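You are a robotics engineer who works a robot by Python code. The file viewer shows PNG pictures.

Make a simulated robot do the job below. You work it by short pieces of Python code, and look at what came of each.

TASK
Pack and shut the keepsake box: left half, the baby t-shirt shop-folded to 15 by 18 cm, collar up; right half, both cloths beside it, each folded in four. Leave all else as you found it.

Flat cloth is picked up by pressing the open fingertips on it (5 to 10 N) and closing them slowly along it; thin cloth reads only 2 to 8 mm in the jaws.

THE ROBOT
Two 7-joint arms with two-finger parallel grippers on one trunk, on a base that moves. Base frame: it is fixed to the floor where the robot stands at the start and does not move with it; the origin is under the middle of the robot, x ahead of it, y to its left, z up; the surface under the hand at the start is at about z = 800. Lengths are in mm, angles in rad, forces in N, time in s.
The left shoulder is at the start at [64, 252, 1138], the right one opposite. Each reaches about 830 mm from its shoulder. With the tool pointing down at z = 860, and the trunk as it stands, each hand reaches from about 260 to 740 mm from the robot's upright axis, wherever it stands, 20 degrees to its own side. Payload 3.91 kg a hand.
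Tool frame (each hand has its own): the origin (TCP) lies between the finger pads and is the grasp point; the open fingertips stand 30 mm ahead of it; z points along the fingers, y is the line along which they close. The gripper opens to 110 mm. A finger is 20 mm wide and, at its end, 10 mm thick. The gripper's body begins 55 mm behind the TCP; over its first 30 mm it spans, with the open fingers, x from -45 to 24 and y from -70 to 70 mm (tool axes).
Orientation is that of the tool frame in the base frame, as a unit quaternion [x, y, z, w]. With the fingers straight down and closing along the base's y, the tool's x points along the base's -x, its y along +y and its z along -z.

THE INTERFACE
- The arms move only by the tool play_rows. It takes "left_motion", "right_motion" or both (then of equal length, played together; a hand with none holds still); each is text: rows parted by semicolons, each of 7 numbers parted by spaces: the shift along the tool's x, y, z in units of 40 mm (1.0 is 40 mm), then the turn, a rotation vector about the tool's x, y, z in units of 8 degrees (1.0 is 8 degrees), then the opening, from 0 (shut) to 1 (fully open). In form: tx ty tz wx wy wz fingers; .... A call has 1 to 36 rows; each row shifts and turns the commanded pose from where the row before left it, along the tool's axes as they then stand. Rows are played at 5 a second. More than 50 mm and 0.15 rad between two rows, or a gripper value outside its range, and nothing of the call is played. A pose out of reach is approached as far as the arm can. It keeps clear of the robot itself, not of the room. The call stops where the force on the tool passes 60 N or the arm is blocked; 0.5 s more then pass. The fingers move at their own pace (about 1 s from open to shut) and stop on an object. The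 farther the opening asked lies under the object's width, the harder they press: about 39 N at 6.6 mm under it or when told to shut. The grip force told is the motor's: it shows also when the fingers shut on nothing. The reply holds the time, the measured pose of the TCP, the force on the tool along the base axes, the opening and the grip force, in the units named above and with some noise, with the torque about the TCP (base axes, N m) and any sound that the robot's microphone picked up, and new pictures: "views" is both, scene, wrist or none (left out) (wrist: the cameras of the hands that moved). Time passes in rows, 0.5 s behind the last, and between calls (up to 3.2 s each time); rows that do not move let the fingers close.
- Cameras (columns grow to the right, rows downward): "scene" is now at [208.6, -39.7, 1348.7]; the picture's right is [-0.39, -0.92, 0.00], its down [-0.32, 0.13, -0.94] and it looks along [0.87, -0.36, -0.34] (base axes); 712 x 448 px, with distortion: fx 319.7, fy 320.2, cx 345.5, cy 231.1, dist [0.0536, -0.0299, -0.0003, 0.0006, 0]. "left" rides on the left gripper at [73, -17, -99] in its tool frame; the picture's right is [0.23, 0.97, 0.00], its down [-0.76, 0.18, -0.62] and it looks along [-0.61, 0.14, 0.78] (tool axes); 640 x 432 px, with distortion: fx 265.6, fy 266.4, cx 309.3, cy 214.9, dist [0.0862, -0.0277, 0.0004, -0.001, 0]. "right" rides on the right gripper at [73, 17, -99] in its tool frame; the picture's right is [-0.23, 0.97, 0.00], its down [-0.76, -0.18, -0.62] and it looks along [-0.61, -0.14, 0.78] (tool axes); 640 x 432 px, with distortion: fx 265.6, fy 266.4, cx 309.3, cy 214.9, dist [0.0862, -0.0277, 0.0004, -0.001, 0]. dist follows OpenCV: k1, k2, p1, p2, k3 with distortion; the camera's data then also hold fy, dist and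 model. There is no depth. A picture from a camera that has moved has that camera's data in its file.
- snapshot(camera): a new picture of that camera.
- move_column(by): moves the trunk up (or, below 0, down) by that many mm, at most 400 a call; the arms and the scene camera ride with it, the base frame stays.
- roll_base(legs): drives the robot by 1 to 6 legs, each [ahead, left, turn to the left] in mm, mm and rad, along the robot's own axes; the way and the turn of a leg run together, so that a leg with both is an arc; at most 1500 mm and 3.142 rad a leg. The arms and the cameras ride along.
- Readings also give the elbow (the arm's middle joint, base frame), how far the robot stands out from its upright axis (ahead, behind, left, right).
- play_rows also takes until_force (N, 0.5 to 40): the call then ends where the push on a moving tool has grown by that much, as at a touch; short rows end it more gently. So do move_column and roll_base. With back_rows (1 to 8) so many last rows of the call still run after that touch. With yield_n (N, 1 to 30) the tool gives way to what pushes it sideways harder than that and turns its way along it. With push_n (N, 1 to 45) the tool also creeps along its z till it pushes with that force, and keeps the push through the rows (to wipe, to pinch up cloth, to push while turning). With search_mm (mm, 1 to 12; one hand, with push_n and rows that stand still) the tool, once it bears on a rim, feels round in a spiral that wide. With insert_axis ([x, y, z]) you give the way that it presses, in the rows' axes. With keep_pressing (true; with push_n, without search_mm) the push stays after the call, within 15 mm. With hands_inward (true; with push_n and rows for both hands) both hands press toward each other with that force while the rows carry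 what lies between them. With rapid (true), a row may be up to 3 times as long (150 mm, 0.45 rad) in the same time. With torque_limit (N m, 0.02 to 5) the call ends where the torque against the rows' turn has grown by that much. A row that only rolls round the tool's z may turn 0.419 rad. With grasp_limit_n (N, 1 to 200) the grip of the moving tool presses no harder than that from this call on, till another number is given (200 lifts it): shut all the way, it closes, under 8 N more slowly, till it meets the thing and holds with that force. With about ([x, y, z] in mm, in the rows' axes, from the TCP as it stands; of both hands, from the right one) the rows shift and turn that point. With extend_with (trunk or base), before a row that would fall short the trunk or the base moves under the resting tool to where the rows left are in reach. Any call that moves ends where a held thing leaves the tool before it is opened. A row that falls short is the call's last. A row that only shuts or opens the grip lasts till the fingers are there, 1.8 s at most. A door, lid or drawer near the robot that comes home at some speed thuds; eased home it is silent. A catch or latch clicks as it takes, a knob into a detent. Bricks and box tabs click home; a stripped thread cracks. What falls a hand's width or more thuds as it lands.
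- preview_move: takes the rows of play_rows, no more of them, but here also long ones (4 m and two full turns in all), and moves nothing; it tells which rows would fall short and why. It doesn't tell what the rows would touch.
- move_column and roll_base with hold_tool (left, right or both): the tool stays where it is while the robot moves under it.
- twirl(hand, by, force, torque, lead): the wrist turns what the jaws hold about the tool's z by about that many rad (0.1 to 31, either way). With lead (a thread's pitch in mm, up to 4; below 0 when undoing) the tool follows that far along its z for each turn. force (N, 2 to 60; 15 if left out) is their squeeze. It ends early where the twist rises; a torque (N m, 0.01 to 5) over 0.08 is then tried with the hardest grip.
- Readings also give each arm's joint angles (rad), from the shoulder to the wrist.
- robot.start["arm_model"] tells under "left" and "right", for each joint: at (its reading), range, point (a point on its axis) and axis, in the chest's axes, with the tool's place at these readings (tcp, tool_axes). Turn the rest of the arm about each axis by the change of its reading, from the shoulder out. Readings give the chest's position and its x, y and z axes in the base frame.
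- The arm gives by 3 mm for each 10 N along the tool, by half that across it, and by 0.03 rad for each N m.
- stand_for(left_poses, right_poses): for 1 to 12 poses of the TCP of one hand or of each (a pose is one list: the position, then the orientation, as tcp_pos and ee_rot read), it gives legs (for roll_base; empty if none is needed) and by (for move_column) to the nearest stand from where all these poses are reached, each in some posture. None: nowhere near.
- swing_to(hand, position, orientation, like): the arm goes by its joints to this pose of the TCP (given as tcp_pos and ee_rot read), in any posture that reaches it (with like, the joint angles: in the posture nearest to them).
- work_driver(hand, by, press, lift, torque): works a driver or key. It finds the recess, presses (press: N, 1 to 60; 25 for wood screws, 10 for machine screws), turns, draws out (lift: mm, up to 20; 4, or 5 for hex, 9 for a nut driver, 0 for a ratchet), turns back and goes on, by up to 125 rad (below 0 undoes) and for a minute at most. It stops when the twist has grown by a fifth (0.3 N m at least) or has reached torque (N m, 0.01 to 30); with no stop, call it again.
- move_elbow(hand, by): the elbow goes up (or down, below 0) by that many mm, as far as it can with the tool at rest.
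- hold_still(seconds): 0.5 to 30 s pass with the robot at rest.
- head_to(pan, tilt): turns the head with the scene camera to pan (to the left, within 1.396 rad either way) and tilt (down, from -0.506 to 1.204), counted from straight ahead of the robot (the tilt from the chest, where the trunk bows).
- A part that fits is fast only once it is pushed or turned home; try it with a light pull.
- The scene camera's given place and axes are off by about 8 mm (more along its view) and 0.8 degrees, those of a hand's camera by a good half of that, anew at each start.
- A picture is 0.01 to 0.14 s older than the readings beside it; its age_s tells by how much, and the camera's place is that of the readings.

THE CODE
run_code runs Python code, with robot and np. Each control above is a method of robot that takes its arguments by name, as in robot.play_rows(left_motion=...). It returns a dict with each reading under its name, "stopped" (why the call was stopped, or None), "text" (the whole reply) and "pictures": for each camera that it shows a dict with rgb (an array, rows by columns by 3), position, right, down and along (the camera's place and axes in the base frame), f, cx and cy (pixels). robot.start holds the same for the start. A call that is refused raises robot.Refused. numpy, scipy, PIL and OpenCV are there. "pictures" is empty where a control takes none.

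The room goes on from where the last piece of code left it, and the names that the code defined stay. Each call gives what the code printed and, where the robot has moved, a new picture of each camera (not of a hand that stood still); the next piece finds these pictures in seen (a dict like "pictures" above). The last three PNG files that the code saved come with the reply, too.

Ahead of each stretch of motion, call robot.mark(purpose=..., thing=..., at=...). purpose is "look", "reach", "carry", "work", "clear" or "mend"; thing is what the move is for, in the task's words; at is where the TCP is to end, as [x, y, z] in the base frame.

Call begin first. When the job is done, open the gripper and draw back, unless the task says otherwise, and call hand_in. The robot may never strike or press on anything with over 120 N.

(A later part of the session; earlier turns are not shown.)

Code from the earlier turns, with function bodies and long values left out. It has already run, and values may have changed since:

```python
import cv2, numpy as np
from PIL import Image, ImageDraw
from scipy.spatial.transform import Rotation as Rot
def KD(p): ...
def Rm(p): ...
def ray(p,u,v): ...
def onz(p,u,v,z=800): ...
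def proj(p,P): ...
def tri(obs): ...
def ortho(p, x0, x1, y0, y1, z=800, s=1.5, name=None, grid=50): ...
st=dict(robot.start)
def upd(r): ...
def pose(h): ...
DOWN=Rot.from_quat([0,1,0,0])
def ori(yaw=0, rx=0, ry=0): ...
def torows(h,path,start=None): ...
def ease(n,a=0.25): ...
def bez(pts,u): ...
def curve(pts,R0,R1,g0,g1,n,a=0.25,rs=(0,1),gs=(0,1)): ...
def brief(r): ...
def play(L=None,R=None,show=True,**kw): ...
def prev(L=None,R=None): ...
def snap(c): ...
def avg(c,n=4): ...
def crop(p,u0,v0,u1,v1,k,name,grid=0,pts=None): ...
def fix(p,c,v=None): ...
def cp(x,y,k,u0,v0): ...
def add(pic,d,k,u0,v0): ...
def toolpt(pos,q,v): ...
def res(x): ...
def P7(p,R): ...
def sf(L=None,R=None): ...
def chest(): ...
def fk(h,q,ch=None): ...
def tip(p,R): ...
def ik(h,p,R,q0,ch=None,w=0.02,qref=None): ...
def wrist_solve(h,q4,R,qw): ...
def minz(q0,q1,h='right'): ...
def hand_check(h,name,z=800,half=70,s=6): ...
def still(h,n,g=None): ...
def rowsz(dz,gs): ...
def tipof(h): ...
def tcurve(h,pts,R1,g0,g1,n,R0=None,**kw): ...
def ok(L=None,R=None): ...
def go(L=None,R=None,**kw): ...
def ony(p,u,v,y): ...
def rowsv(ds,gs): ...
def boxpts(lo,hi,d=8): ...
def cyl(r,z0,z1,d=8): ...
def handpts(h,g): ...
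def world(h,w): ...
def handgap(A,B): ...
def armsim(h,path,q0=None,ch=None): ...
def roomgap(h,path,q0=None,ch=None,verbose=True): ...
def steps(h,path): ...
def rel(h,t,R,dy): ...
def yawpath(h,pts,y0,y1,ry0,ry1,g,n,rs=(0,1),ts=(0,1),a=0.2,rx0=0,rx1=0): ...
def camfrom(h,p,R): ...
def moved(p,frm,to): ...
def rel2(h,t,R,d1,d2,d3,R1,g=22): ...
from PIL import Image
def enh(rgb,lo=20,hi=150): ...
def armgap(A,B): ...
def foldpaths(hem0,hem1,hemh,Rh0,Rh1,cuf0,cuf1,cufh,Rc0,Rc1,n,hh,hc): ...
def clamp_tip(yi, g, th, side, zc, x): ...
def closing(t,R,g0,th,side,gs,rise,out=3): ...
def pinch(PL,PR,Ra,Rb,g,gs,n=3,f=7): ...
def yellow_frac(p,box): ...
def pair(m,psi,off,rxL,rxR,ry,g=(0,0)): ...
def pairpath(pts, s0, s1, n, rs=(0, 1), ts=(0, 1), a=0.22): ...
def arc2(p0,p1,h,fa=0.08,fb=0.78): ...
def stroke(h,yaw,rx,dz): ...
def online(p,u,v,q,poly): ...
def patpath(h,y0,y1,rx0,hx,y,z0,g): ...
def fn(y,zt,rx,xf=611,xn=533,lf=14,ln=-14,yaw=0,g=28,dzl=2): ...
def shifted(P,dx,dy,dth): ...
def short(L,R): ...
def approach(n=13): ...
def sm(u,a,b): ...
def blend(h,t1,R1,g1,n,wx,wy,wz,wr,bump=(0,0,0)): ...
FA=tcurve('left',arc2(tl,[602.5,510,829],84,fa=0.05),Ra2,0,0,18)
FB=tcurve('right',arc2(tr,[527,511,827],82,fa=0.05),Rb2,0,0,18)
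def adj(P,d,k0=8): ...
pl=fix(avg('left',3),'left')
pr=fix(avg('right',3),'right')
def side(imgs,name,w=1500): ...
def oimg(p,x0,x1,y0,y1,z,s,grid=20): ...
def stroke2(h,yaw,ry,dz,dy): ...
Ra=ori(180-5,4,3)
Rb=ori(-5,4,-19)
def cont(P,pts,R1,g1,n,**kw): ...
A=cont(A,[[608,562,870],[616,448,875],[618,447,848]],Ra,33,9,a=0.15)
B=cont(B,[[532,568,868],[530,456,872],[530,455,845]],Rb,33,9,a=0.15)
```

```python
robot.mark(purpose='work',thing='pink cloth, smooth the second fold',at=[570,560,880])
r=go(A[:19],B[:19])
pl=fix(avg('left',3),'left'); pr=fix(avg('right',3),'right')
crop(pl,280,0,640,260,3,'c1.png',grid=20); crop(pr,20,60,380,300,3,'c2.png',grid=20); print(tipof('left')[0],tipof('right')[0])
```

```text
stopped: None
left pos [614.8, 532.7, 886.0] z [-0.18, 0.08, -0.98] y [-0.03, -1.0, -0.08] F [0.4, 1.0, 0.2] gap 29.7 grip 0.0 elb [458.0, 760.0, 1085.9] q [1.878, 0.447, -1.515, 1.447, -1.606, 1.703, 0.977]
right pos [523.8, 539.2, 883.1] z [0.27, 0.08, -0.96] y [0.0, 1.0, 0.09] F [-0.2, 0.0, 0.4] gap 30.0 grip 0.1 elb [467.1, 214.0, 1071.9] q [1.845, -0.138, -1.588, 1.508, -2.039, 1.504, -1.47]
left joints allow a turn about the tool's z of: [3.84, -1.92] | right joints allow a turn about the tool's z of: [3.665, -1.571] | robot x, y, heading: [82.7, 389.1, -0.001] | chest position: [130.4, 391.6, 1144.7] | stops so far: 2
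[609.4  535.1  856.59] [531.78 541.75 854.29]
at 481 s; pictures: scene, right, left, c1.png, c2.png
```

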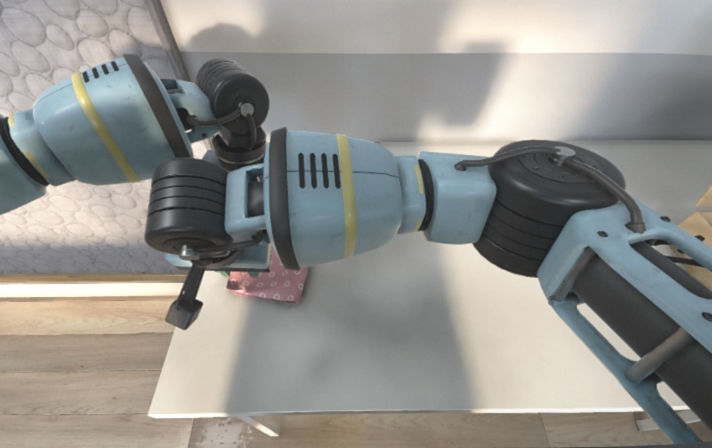

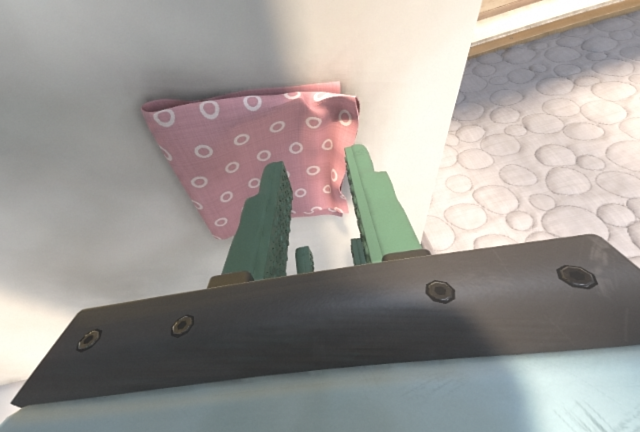

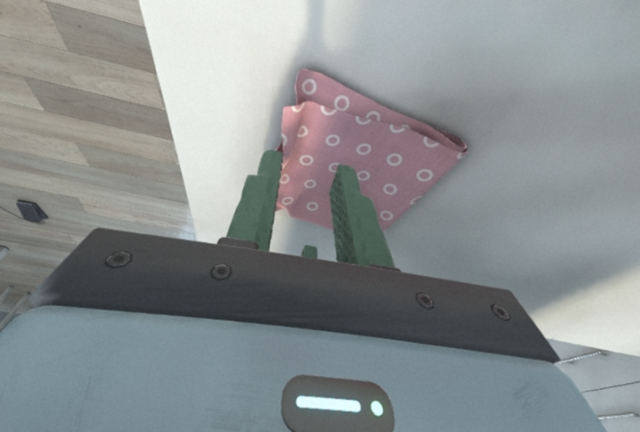

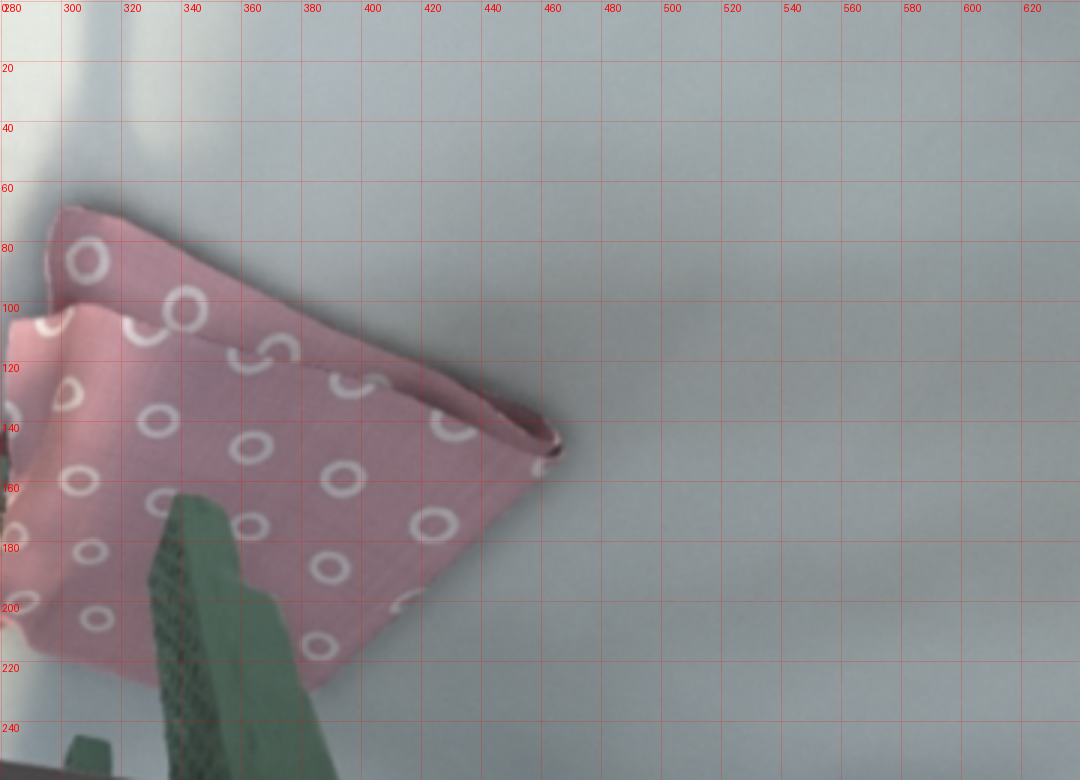

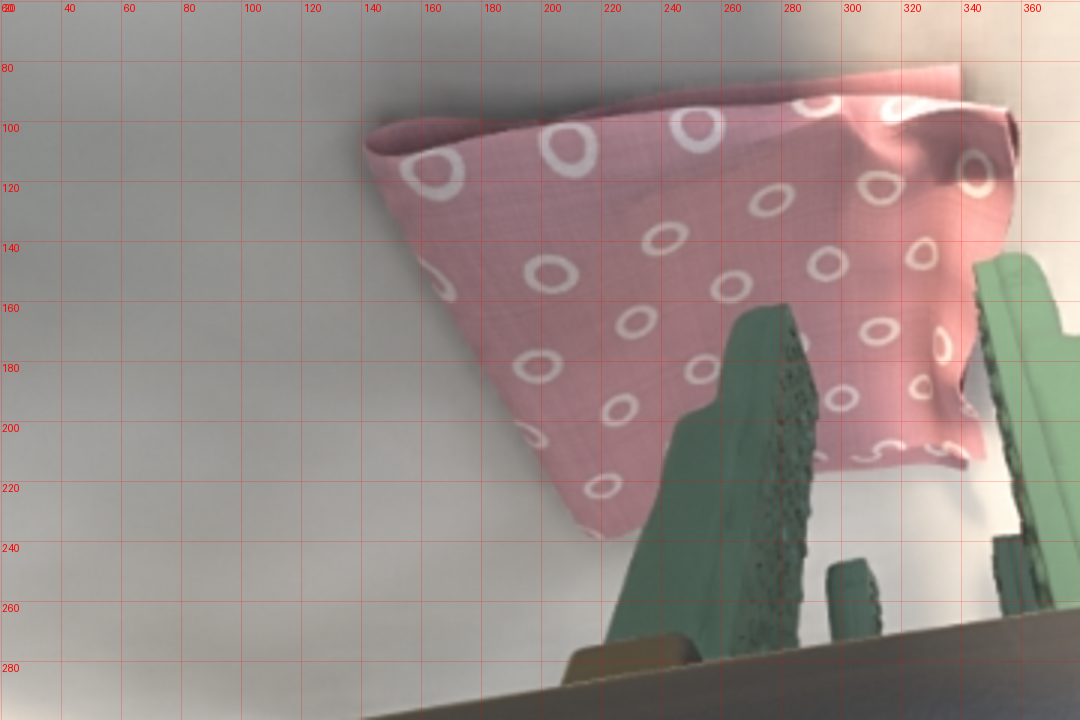

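```python
def oimg(p,x0,x1,y0,y1,z,s,grid=20):
    im=ortho(p,x0,x1,y0,y1,z=z,s=s,name=None,grid=0); I=Image.fromarray(im); d=ImageDraw.Draw(I,'RGBA'); W,H=I.size
    for x in range(int(np.ceil(x0/grid))*grid,int(x1)+1,grid): d.line([(0,(x1-x)*s),(W,(x1-x)*s)],fill=(255,0,0,70)); d.text((2,(x1-x)*s+1),str(x),fill=(255,0,0,255))
    for y in range(int(np.ceil(y0/grid))*grid,int(y1)+1,grid): d.line([((y1-y)*s,0),((y1-y)*s,H)],fill=(255,0,0,70)); d.text(((y1-y)*s+2,2),str(y),fill=(255,0,0,255))
    return I
side([oimg(pl,490,670,420,600,808,4),oimg(pr,490,670,420,600,808,4)],'hh.png')
for nm,a,b in [('fold far',(466,151),(214,238)),('top far corner',(283,106),(348,212)),('3rd far corner',(300,69),(342,216)),('ring',(424,174.7),(225.7,196)),('ring',(393.7,159),(253.5,182.7)),('ring',(389,188.7),(231.7,166.7)),('ring',(385.7,215),(203,151)),('ring',(332,139.7),(300,192.3)),('ring',(305.7,159.7),(312.7,170)),('ring',(309.7,183.3),(295.3,147.3)),('ring',(301.7,131),(326.5,188.5))]:
    X,e=tri([(pl,*a),(pr,*b)]); print(nm,X.round(1),np.round(e,1))
crop(pl,240,50,480,250,5,'c1.png',grid=0)
```

```text
fold far [620.4 434.5 812.5] [0.5 0.5]
top far corner [625.7 557.2 817.4] [0.1 0.1]
3rd far corner [644.2 551.3 806.9] [0.3 0.3]
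ring [590.  452.6 799.5] [8. 8.]
ring [591.3 476.5 790.3] [8. 8.]
ring [565.4 469.5 794.7] [8. 8.]
ring [540.8 461.8 801.5] [7.1 7.1]
ring [601.8 521.2 802.2] [0.1 0.1]
ring [580.1 537.  802.8] [0.2 0.2]
ring [555.9 529.5 801.2] [0.3 0.3]
ring [604.  543.9 803.7] [0.1 0.1]
at 481 s; pictures: hh.png, c1.png
```

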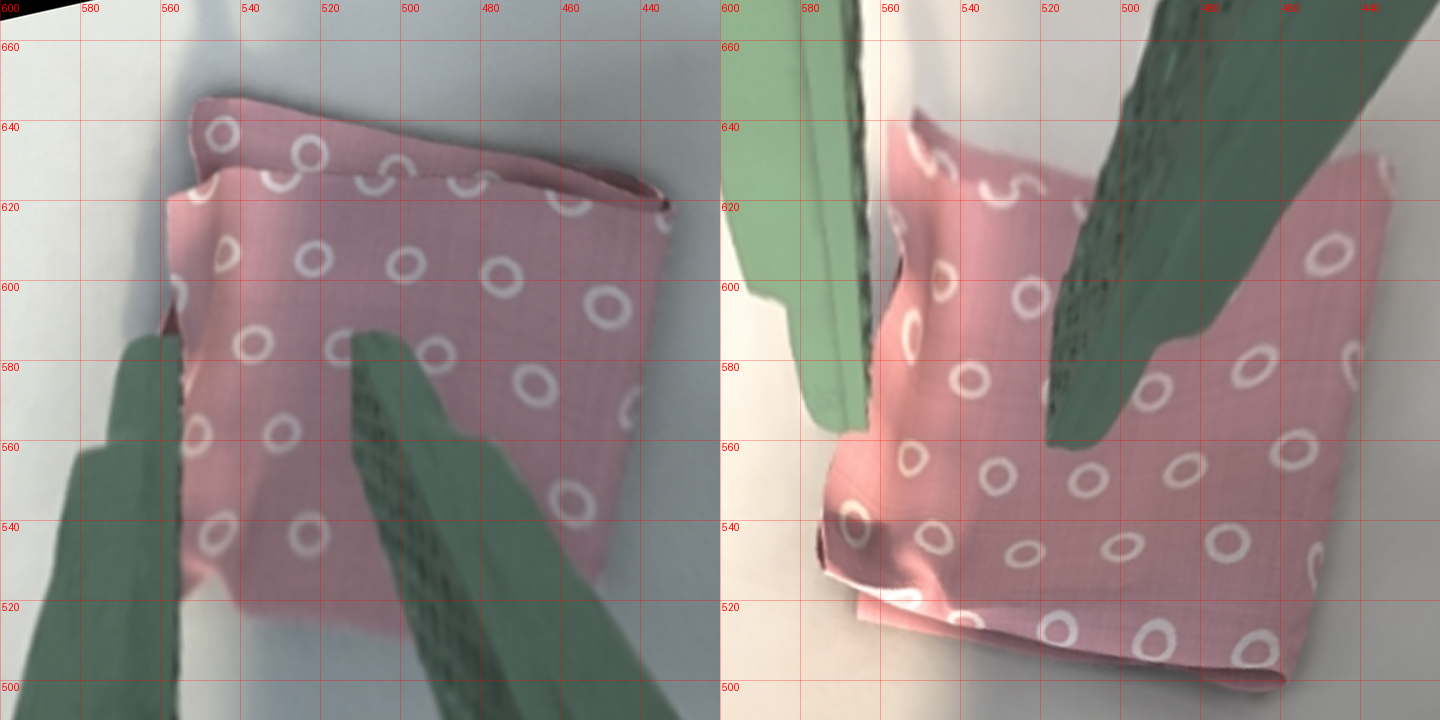

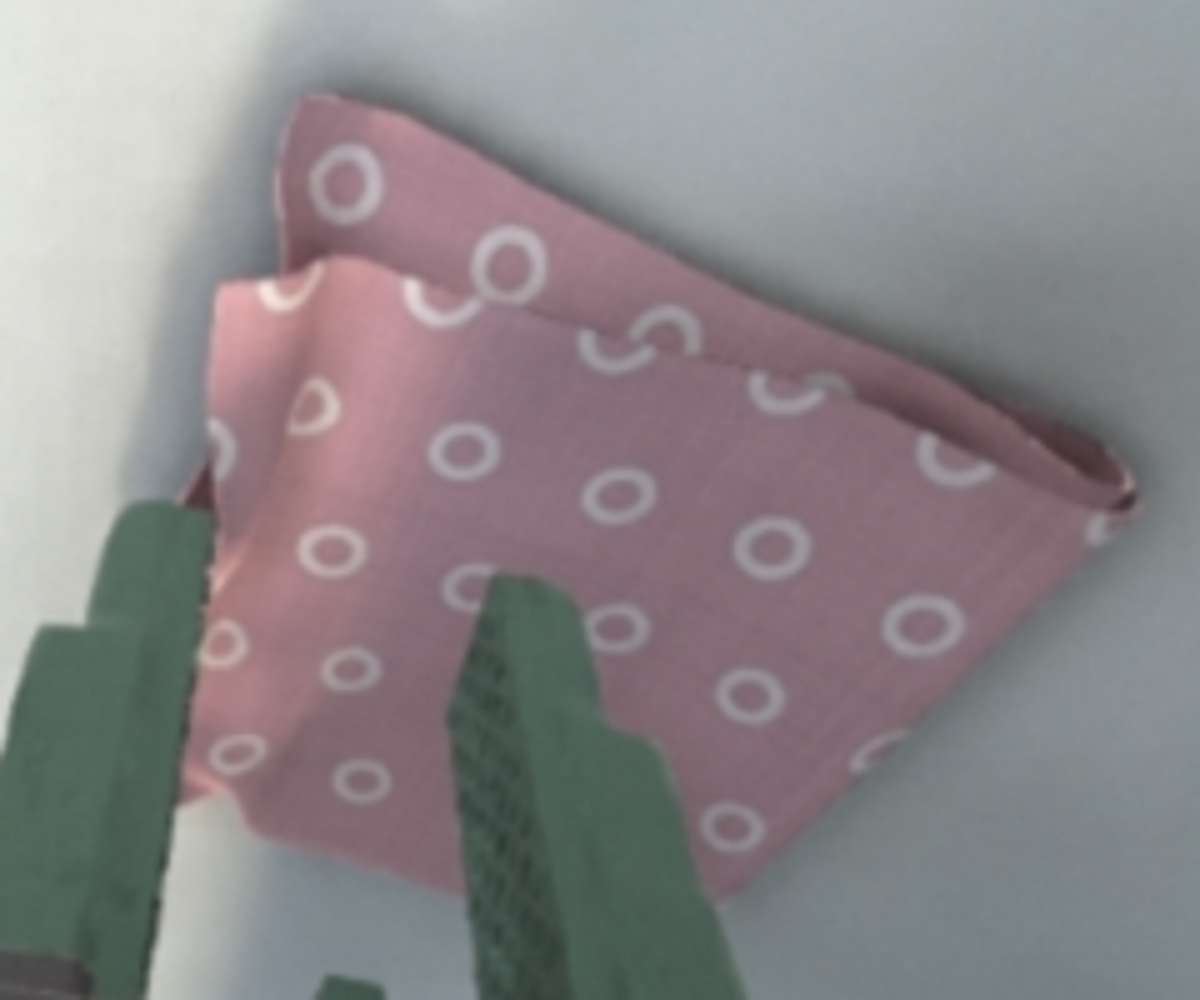

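```python
psi=-12; Z=Rot.from_euler('z',psi,degrees=True); d=Z.apply([1,0,0]); nrm=Z.apply([0,1,0]); c=np.array([561.5,446.7,0])
Ra=Z*ori(180,4,3); Rb=Z*ori(0,4,-19)
TL=c+46*d+12.5*nrm; TR=c-40*d+12.5*nrm; print(TL,TR)
A=tcurve('left',[[609,480,866],TL+[0,4,858],TL+[0,0,834]],Ra,30,33,8,a=0.2); B=tcurve('right',[[527,495,864],TR+[-2,4,856],TR+[0,0,832]],Rb,30,33,8,a=0.2)
print(steps('left',A),steps('right',B),handgap(A,B),armgap(A,B))
robot.mark(purpose='reach',thing='folded pink cloth, spine',at=[565,457,863])
r=go(A,B)
def hc(h,z,half=60,s=6):
    p=fix(avg(h,3),h); c,R=pose(h); t=c+R.apply([0,0,30]); g=st[h+'_finger_gap']/2
    x0,x1,y0,y1=t[0]-half,t[0]+half,t[1]-half,t[1]+half
    I=oimg(p,x0,x1,y0,y1,z,s); dr=ImageDraw.Draw(I)
    for sg in (1,-1):
        W=[t+R.apply([a,sg*b,0]) for a,b in [(10,g),(10,g+10),(-10,g+10),(-10,g),(10,g)]]
        dr.line([((y1-w[1])*s,(x1-w[0])*s) for w in W],fill=(255,255,0),width=2)
    return I
side([hc('left',811),hc('right',811)],'hh.png')
```

```text
[609.09 449.36   0.  ] [524.97 467.24   0.  ]
(np.float64(14.3), 0.033) (np.float64(12.5), 0.029) [26. 27. 28. 28. 29. 30. 30. 29.] [18, 19, 19, 19, 19, 18, 17, 15]
stopped: None
left pos [610.2, 446.7, 863.9] z [-0.04, 0.07, -1.0] y [-0.21, -0.97, -0.06] F [0.3, 0.2, 0.0] gap 32.7 grip 0.0 elb [471.9, 704.0, 1075.0] q [1.854, 0.272, -1.552, 1.44, -1.733, 1.6, 0.956]
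right pos [514.6, 466.8, 860.2] z [0.33, 0.0, -0.94] y [0.19, 0.98, 0.07] F [-0.3, -0.1, 0.1] gap 32.9 grip 0.0 elb [472.0, 159.1, 1057.0] q [1.81, 0.028, -1.642, 1.752, -2.149, 1.593, -1.206]
left joints allow a turn about the tool's z of: [3.84, -2.094] | right joints allow a turn about the tool's z of: [4.712, -1.92] | robot x, y, heading: [82.7, 389.2, -0.001] | chest position: [130.4, 391.6, 1144.6] | stops so far: 2
at 483 s; pictures: scene, right, left, hh.png
```

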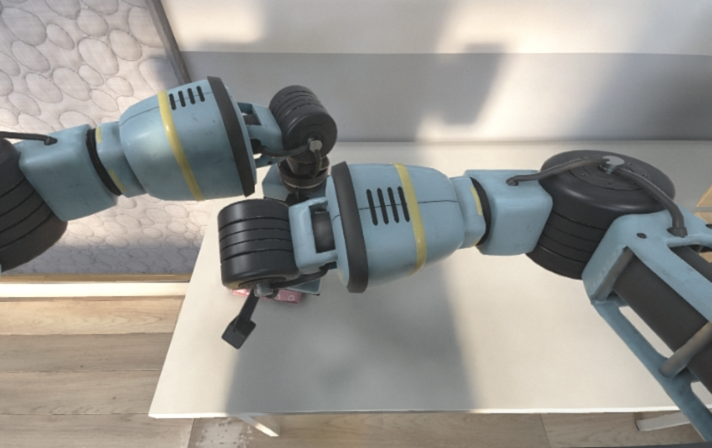

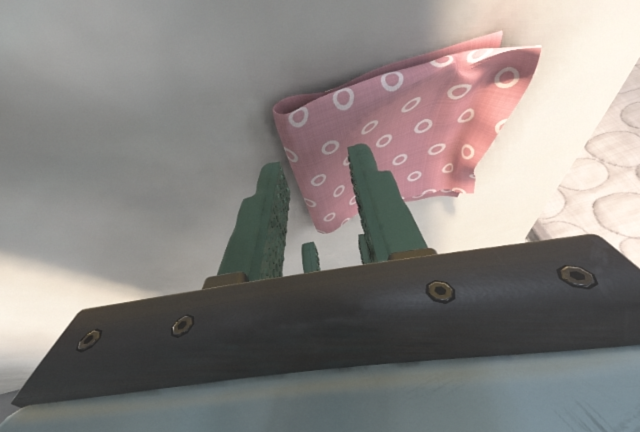

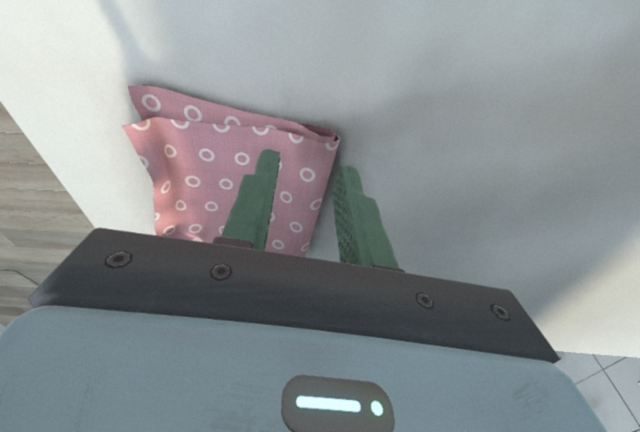

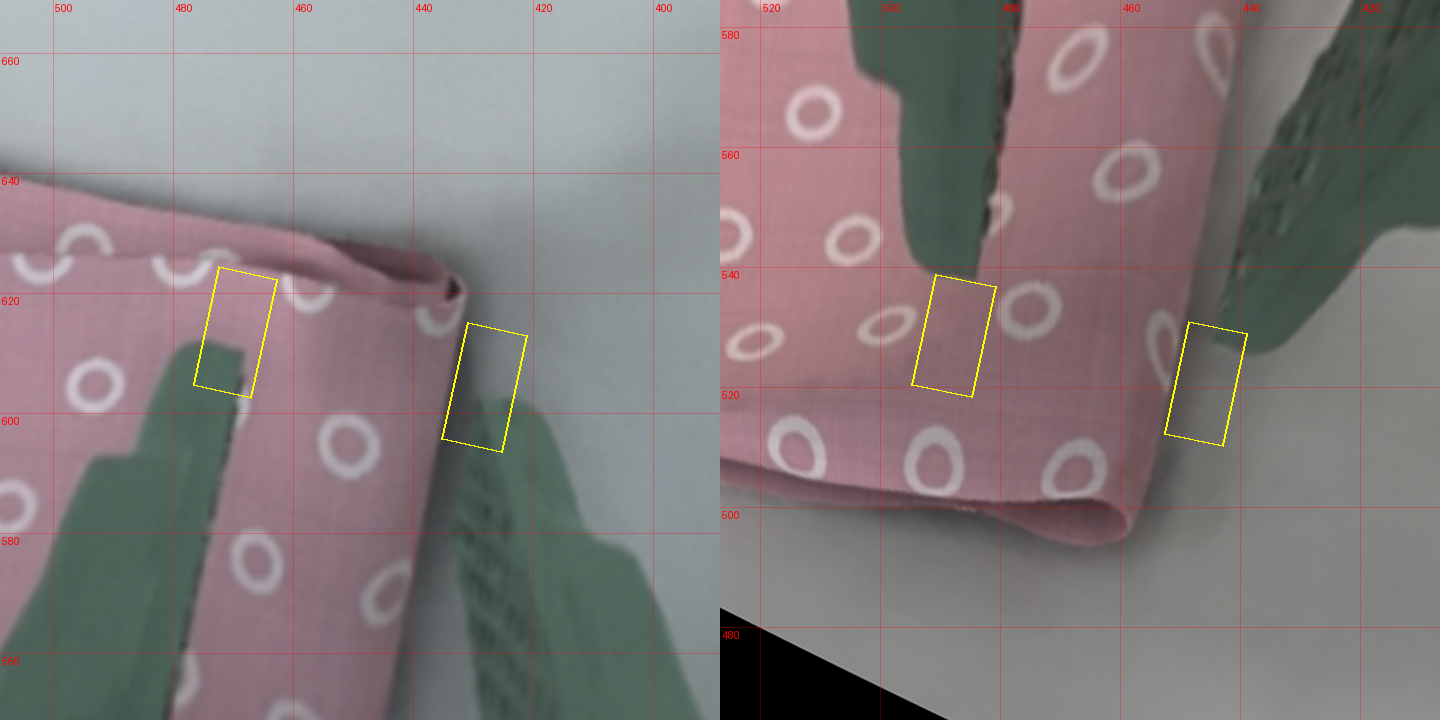

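```python
PL=TL-4*nrm-5*d+[0,0,804.5]; PR=TR-4*nrm-5*d+[0,0,803.4]
A=tcurve('left',[PL+[0,0,20]-3*Ra.apply([0,0,1]),PL-7*Ra.apply([0,0,1])],Ra,33,33,4); B=tcurve('right',[PR+[0,0,18]-3*Rb.apply([0,0,1]),PR-7*Rb.apply([0,0,1])],Rb,33,33,4)
robot.mark(purpose='reach',thing='folded pink cloth, spine',at=[557,468,833])
go(A,B,show=False)
m=rowsz([3,2],[33]*4); upd(robot.play_rows(left_motion=m,right_motion=m,push_n=6)); print(tipof('left')[0].round(1),st['left_ft_force'],tipof('right')[0].round(1),st['right_ft_force'])
gs=[29,25,21,17,13,9,0,0,0]; ds=[2,2,2,2,2,2,1]
r=upd(robot.play_rows(left_motion=rowsv([(0,-x,0) for x in ds],gs),right_motion=rowsv([(0,x,0) for x in ds],gs),push_n=6))
for h in ('left','right'): print(h,tipof(h)[0].round(1),'gap',st[h+'_finger_gap'],'grip',st[h+'_grasp_force'],'F',st[h+'_ft_force'])
pl=fix(avg('left',3),'left'); pr=fix(avg('right',3),'right')
crop(pl,100,40,420,260,4,'c1.png'); crop(pr,240,20,560,240,4,'c2.png')
```

```text
[603.5 446.6 802.6] [-0.8, 2.2, 8.4] [520.  464.8 803.2] [-2.0, -1.6, 7.0]
left [605.6 458.7 803.3] gap 3.8 grip 26.7 F [-0.7, -0.5, 5.9]
right [523.7 476.9 804. ] gap 4.1 grip 27.8 F [0.4, -1.7, 6.8]
at 487 s; pictures: scene, right, left, c1.png, c2.png
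```

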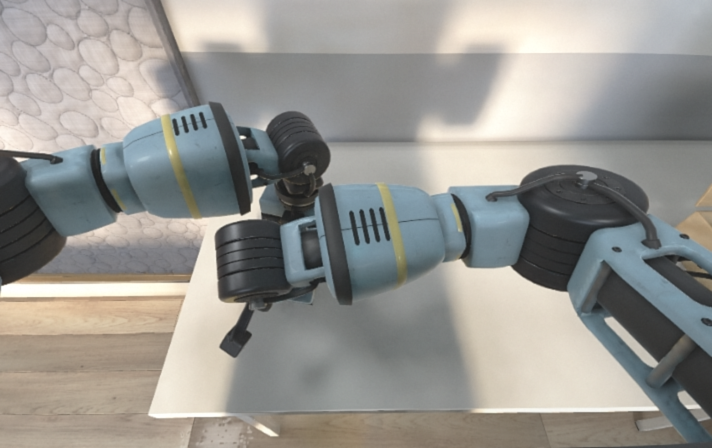

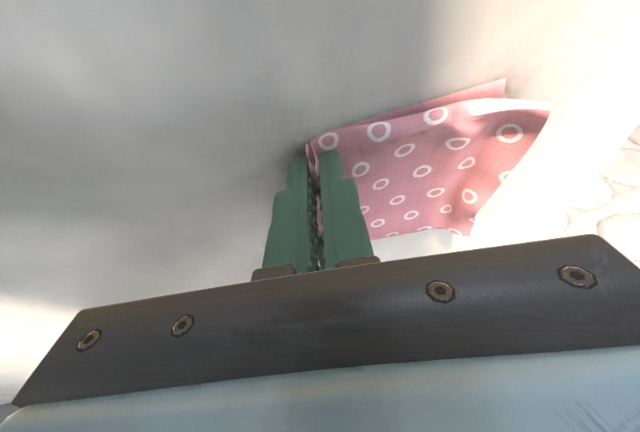

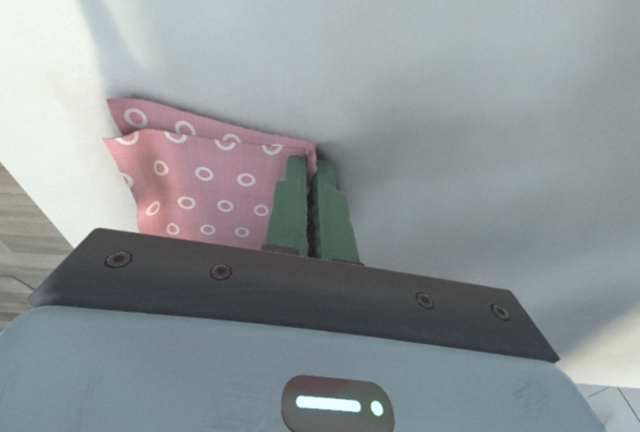

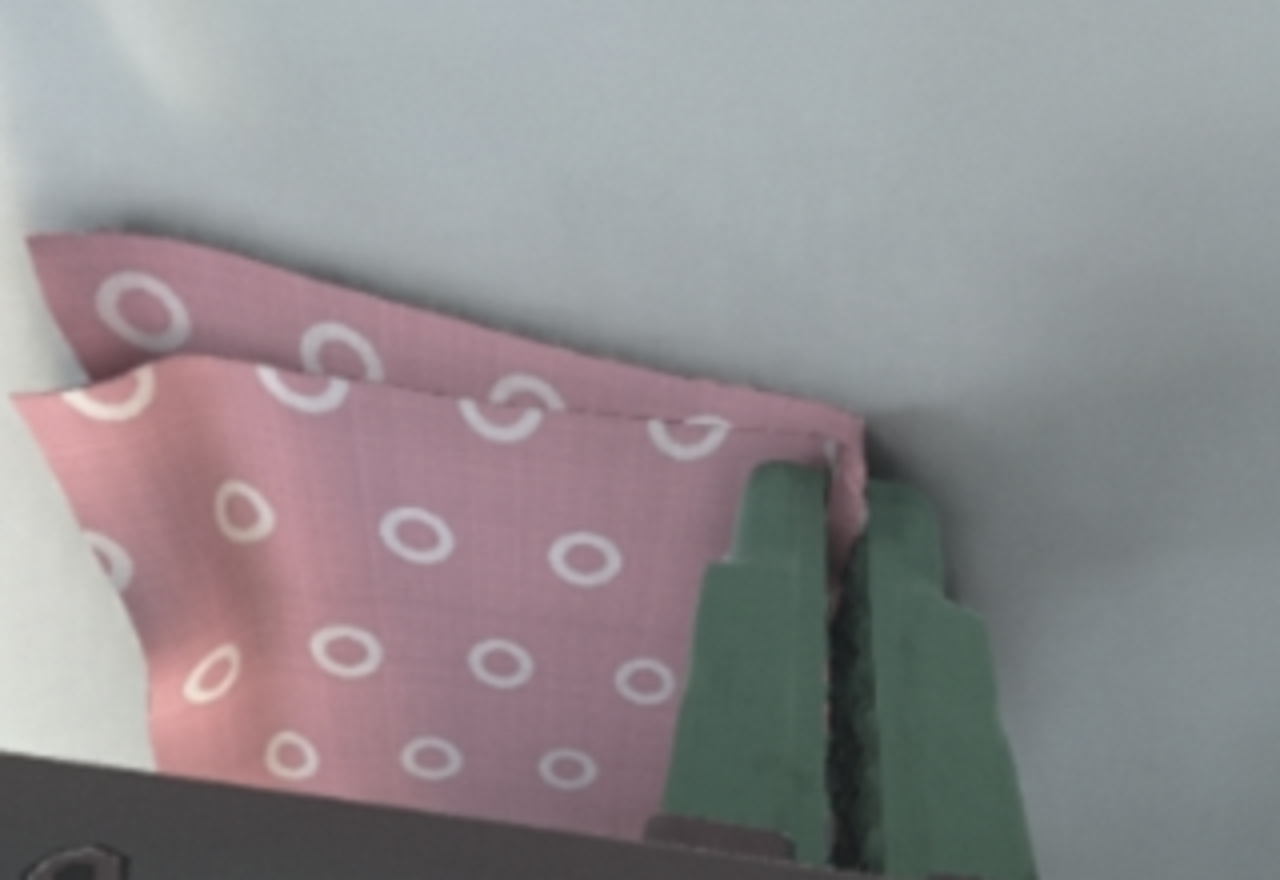

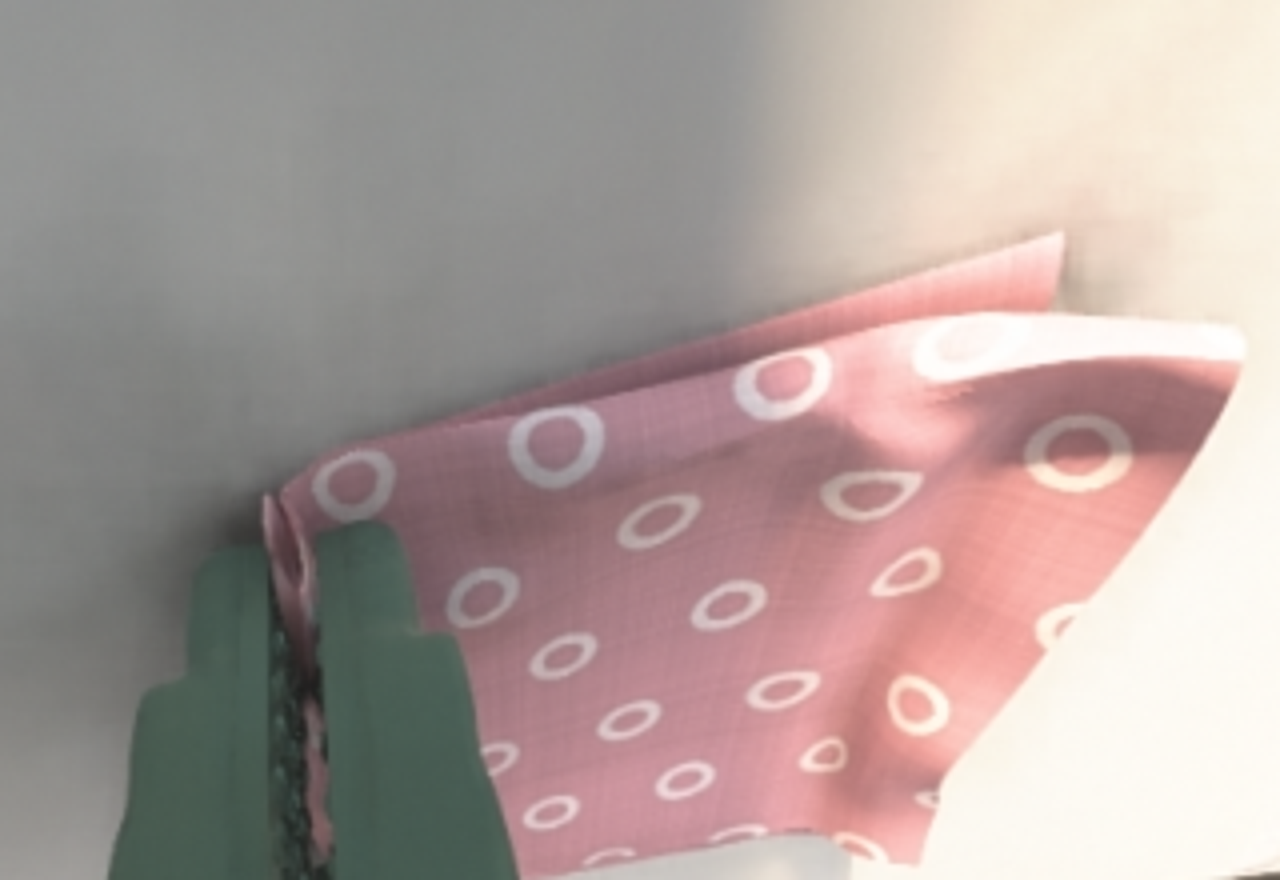

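```python
GL=tipof('left'); GR=tipof('right'); M0=(GL[0]+GR[0])/2; Z0=Rot.from_euler('z',-12,degrees=True)*Rot.from_euler('x',4,degrees=True)
RELp=[Z0.inv().apply(G[0]-M0) for G in (GL,GR)]; RELR=[Z0.inv()*G[1] for G in (GL,GR)]; print(M0,RELp)
def rigid(m,psi,rx,g=0):
    Z=Rot.from_euler('z',psi,degrees=True)*Rot.from_euler('x',rx,degrees=True)
    return tuple((tip(np.array(m,float)+Z.apply(p),Z*R),Z*R,g) for p,R in zip(RELp,RELR))
def rigidpath(pts,psi0,psi1,rx0,rx1,n,rs=(0,1),ts=(0,1),a=0.25):
    A=[];B=[]
    for (p,_,_),e in zip(curve(pts,DOWN,DOWN,0,0,n,a=a),ease(n,a)):
        f=np.clip((e-rs[0])/(rs[1]-rs[0]),0,1); k=np.clip((e-ts[0])/(ts[1]-ts[0]),0,1)
        x,y=rigid(p,psi0+(psi1-psi0)*f,rx0+(rx1-rx0)*k); A.append(x); B.append(y)
    return A,B
A,B=rigidpath([M0,M0+[4,20,90],[550,480,985],[497,420,1000]],-12,15,4,0,16,rs=(0.35,1))
print(steps('left',A),steps('right',B),handgap(A,B),armgap(A,B))
robot.mark(purpose='carry',thing='folded pink cloth',at=[497,420,1030])
r=go(A,B)
```

```text
[564.66 467.79 803.67] [array([41.98, -0.42, -0.34]), array([-41.98,   0.42,   0.34])]
(np.float64(18.3), 0.056) (np.float64(19.7), 0.056) [27. 27. 27. 27. 27. 27. 27. 27. 27. 27. 27. 27. 27. 27. 27. 27.] [13, 13, 12, 12, 11, 11, 11, 12, 15, 19, 25, 32, 39, 44, 48, 51]
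stopped: None
left pos [539.4, 430.7, 1026.4] z [-0.05, -0.01, -1.0] y [0.26, -0.97, -0.01] F [-0.3, -0.2, -0.3] gap 3.5 grip 26.4 elb [472.0, 726.1, 1164.0] q [2.119, 0.339, -1.421, 1.74, -1.422, 1.733, 1.682]
right pos [447.7, 407.3, 1026.0] z [0.31, 0.08, -0.95] y [-0.28, 0.96, -0.01] F [-0.2, 0.2, 0.3] gap 3.8 grip 27.9 elb [476.0, 97.1, 1180.1] q [2.168, 0.215, -1.436, 2.157, -1.703, 1.674, -1.499]
left joints allow a turn about the tool's z of: [4.538, -1.396] | right joints allow a turn about the tool's z of: [4.538, -1.396] | robot x, y, heading: [82.7, 389.2, -0.001] | chest position: [130.8, 392.0, 1143.6] | stops so far: 2
at 491 s; pictures: scene, right, left
```

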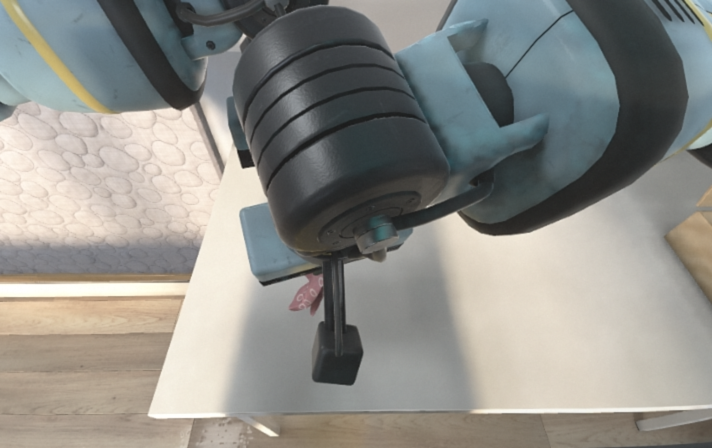

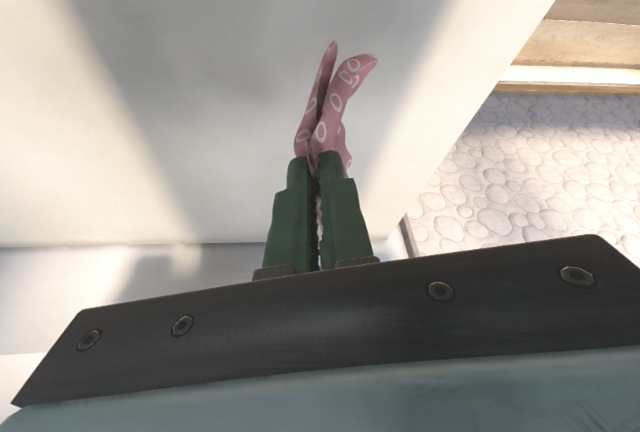

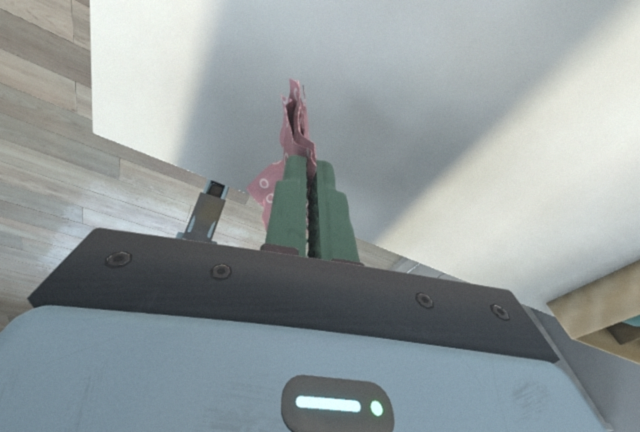

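```python
robot.mark(purpose='carry',thing='folded pink cloth',at=[485,-450,1027])
r=upd(robot.roll_base(legs=[[98,-753,-0.264]])); brief(r)
print(tipof('left')[0],tipof('right')[0])
pl=fix(avg('left',4),'left'); pr=fix(avg('right',4),'right'); ps=fix(avg('scene',3),'scene')
Image.fromarray(enh(pl['rgb'],20,170)).resize((1280,864),Image.BICUBIC).save('c1.png'); Image.fromarray(enh(pr['rgb'],20,170)).resize((1280,864),Image.BICUBIC).save('c2.png')
```

```text
stopped: None
left pos [533.7, -449.5, 1026.6] z [-0.05, 0.01, -1.0] y [-0.0, -1.0, -0.01] F [-0.4, -0.3, -0.3] gap 3.5 grip 26.2 elb [544.0, -146.1, 1164.0] q [2.119, 0.339, -1.421, 1.738, -1.422, 1.735, 1.681]
right pos [438.8, -448.1, 1025.8] z [0.32, -0.0, -0.95] y [-0.02, 1.0, -0.01] F [0.7, -0.2, -0.1] gap 3.8 grip 28.0 elb [386.0, -755.1, 1179.9] q [2.168, 0.215, -1.436, 2.157, -1.703, 1.674, -1.501]
robot x, y, heading: [84.8, -372.7, -0.263] | chest position: [128.6, -381.0, 1143.7] | stops so far: 2
[ 532.32 -449.32  996.63] [ 448.39 -448.1   997.37]
at 498 s; pictures: scene, right, left, c1.png, c2.png
```

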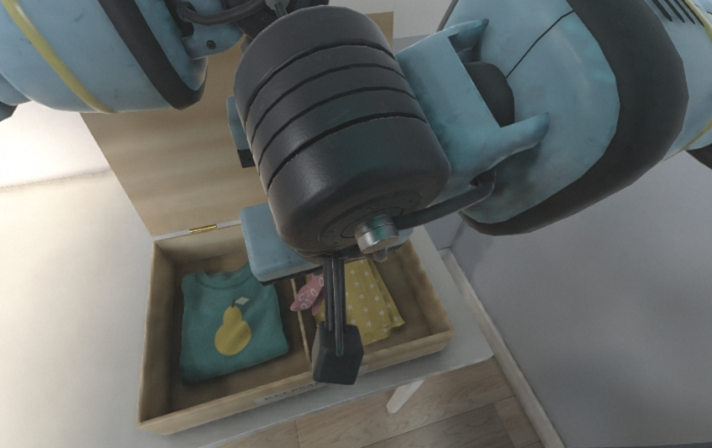

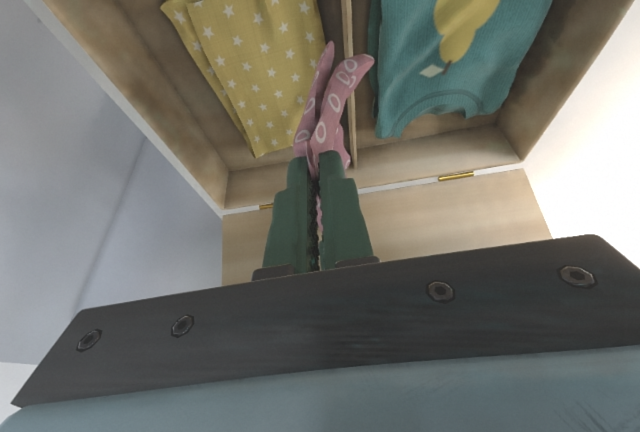

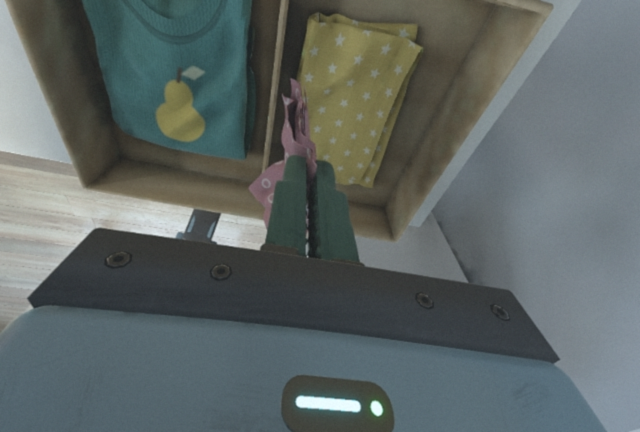

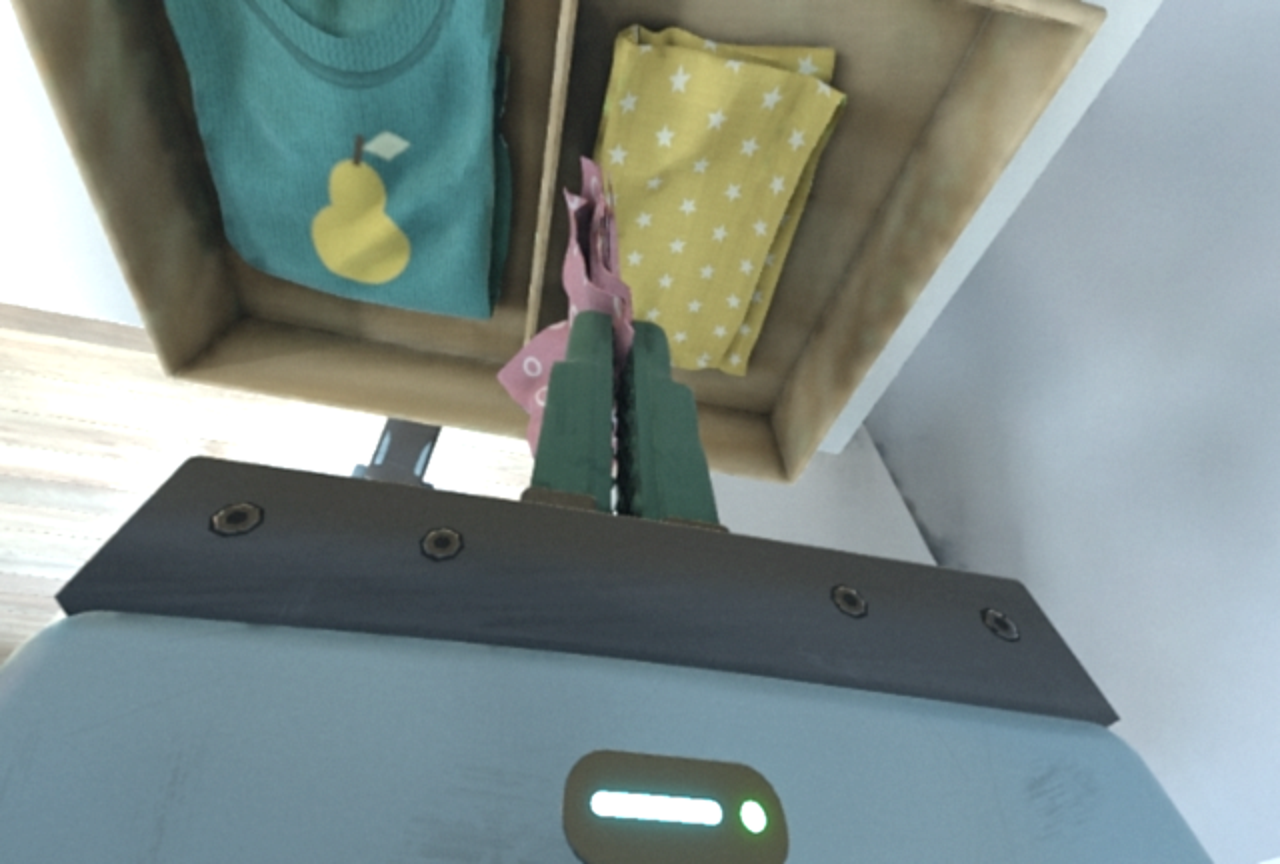

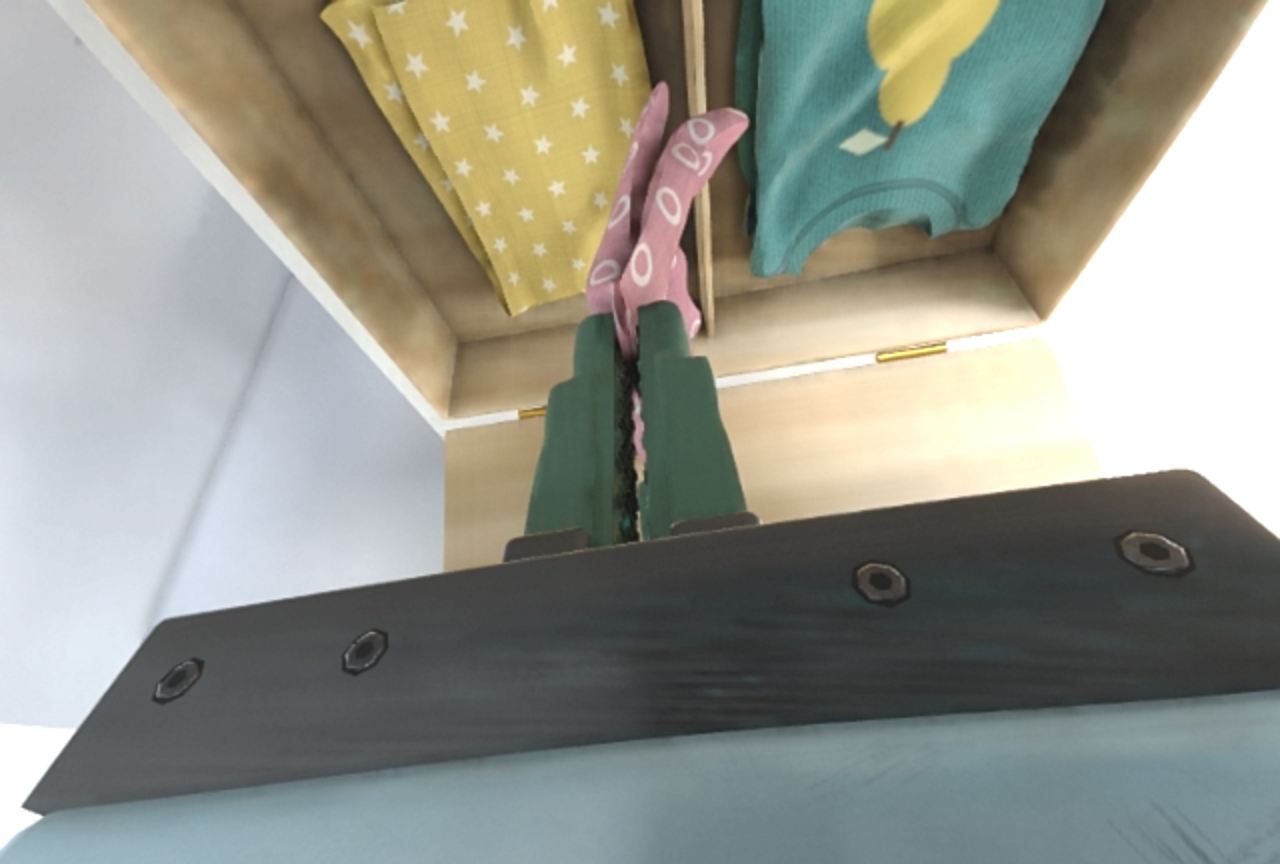

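```python
for nm,a,b in [('pink top near corner',(249,188.5),(374,60)),('pink top far corner',(282,94),(349,168)),('yel far right top',(423,47.5),(256,158)),('yel near right bottom',(372.5,187),(160,7)),('pear leaf',(193.5,73),(432,71))]:
    X,e=tri([(pl,*a),(pr,*b)]); print(nm,X.round(1),np.round(e,1))
for z in (900,910): print(z,'pink bottom near',onz(pr,332,41,z).round(),'far',onz(pl,292,78,z).round())
side([oimg(pl,370,640,-620,-380,815,3),oimg(pr,370,640,-620,-380,815,3)],'hh.png')
```

```text
pink top near corner [ 449.6 -404.3  909.3] [2.2 2.2]
pink top far corner [ 545.2 -425.3  913.3] [0.1 0.1]
yel far right top [ 586.8 -542.1  832. ] [1.8 1.8]
yel near right bottom [ 422.8 -561.8  817.6] [1.5 1.5]
pear leaf [ 518.  -333.5  832.8] [2.1 2.1]
900 pink bottom near [ 437. -428.  900.] far [ 554. -431.  900.]
910 pink bottom near [ 432. -428.  910.] far [ 557. -431.  910.]
at 498 s; pictures: hh.png
```

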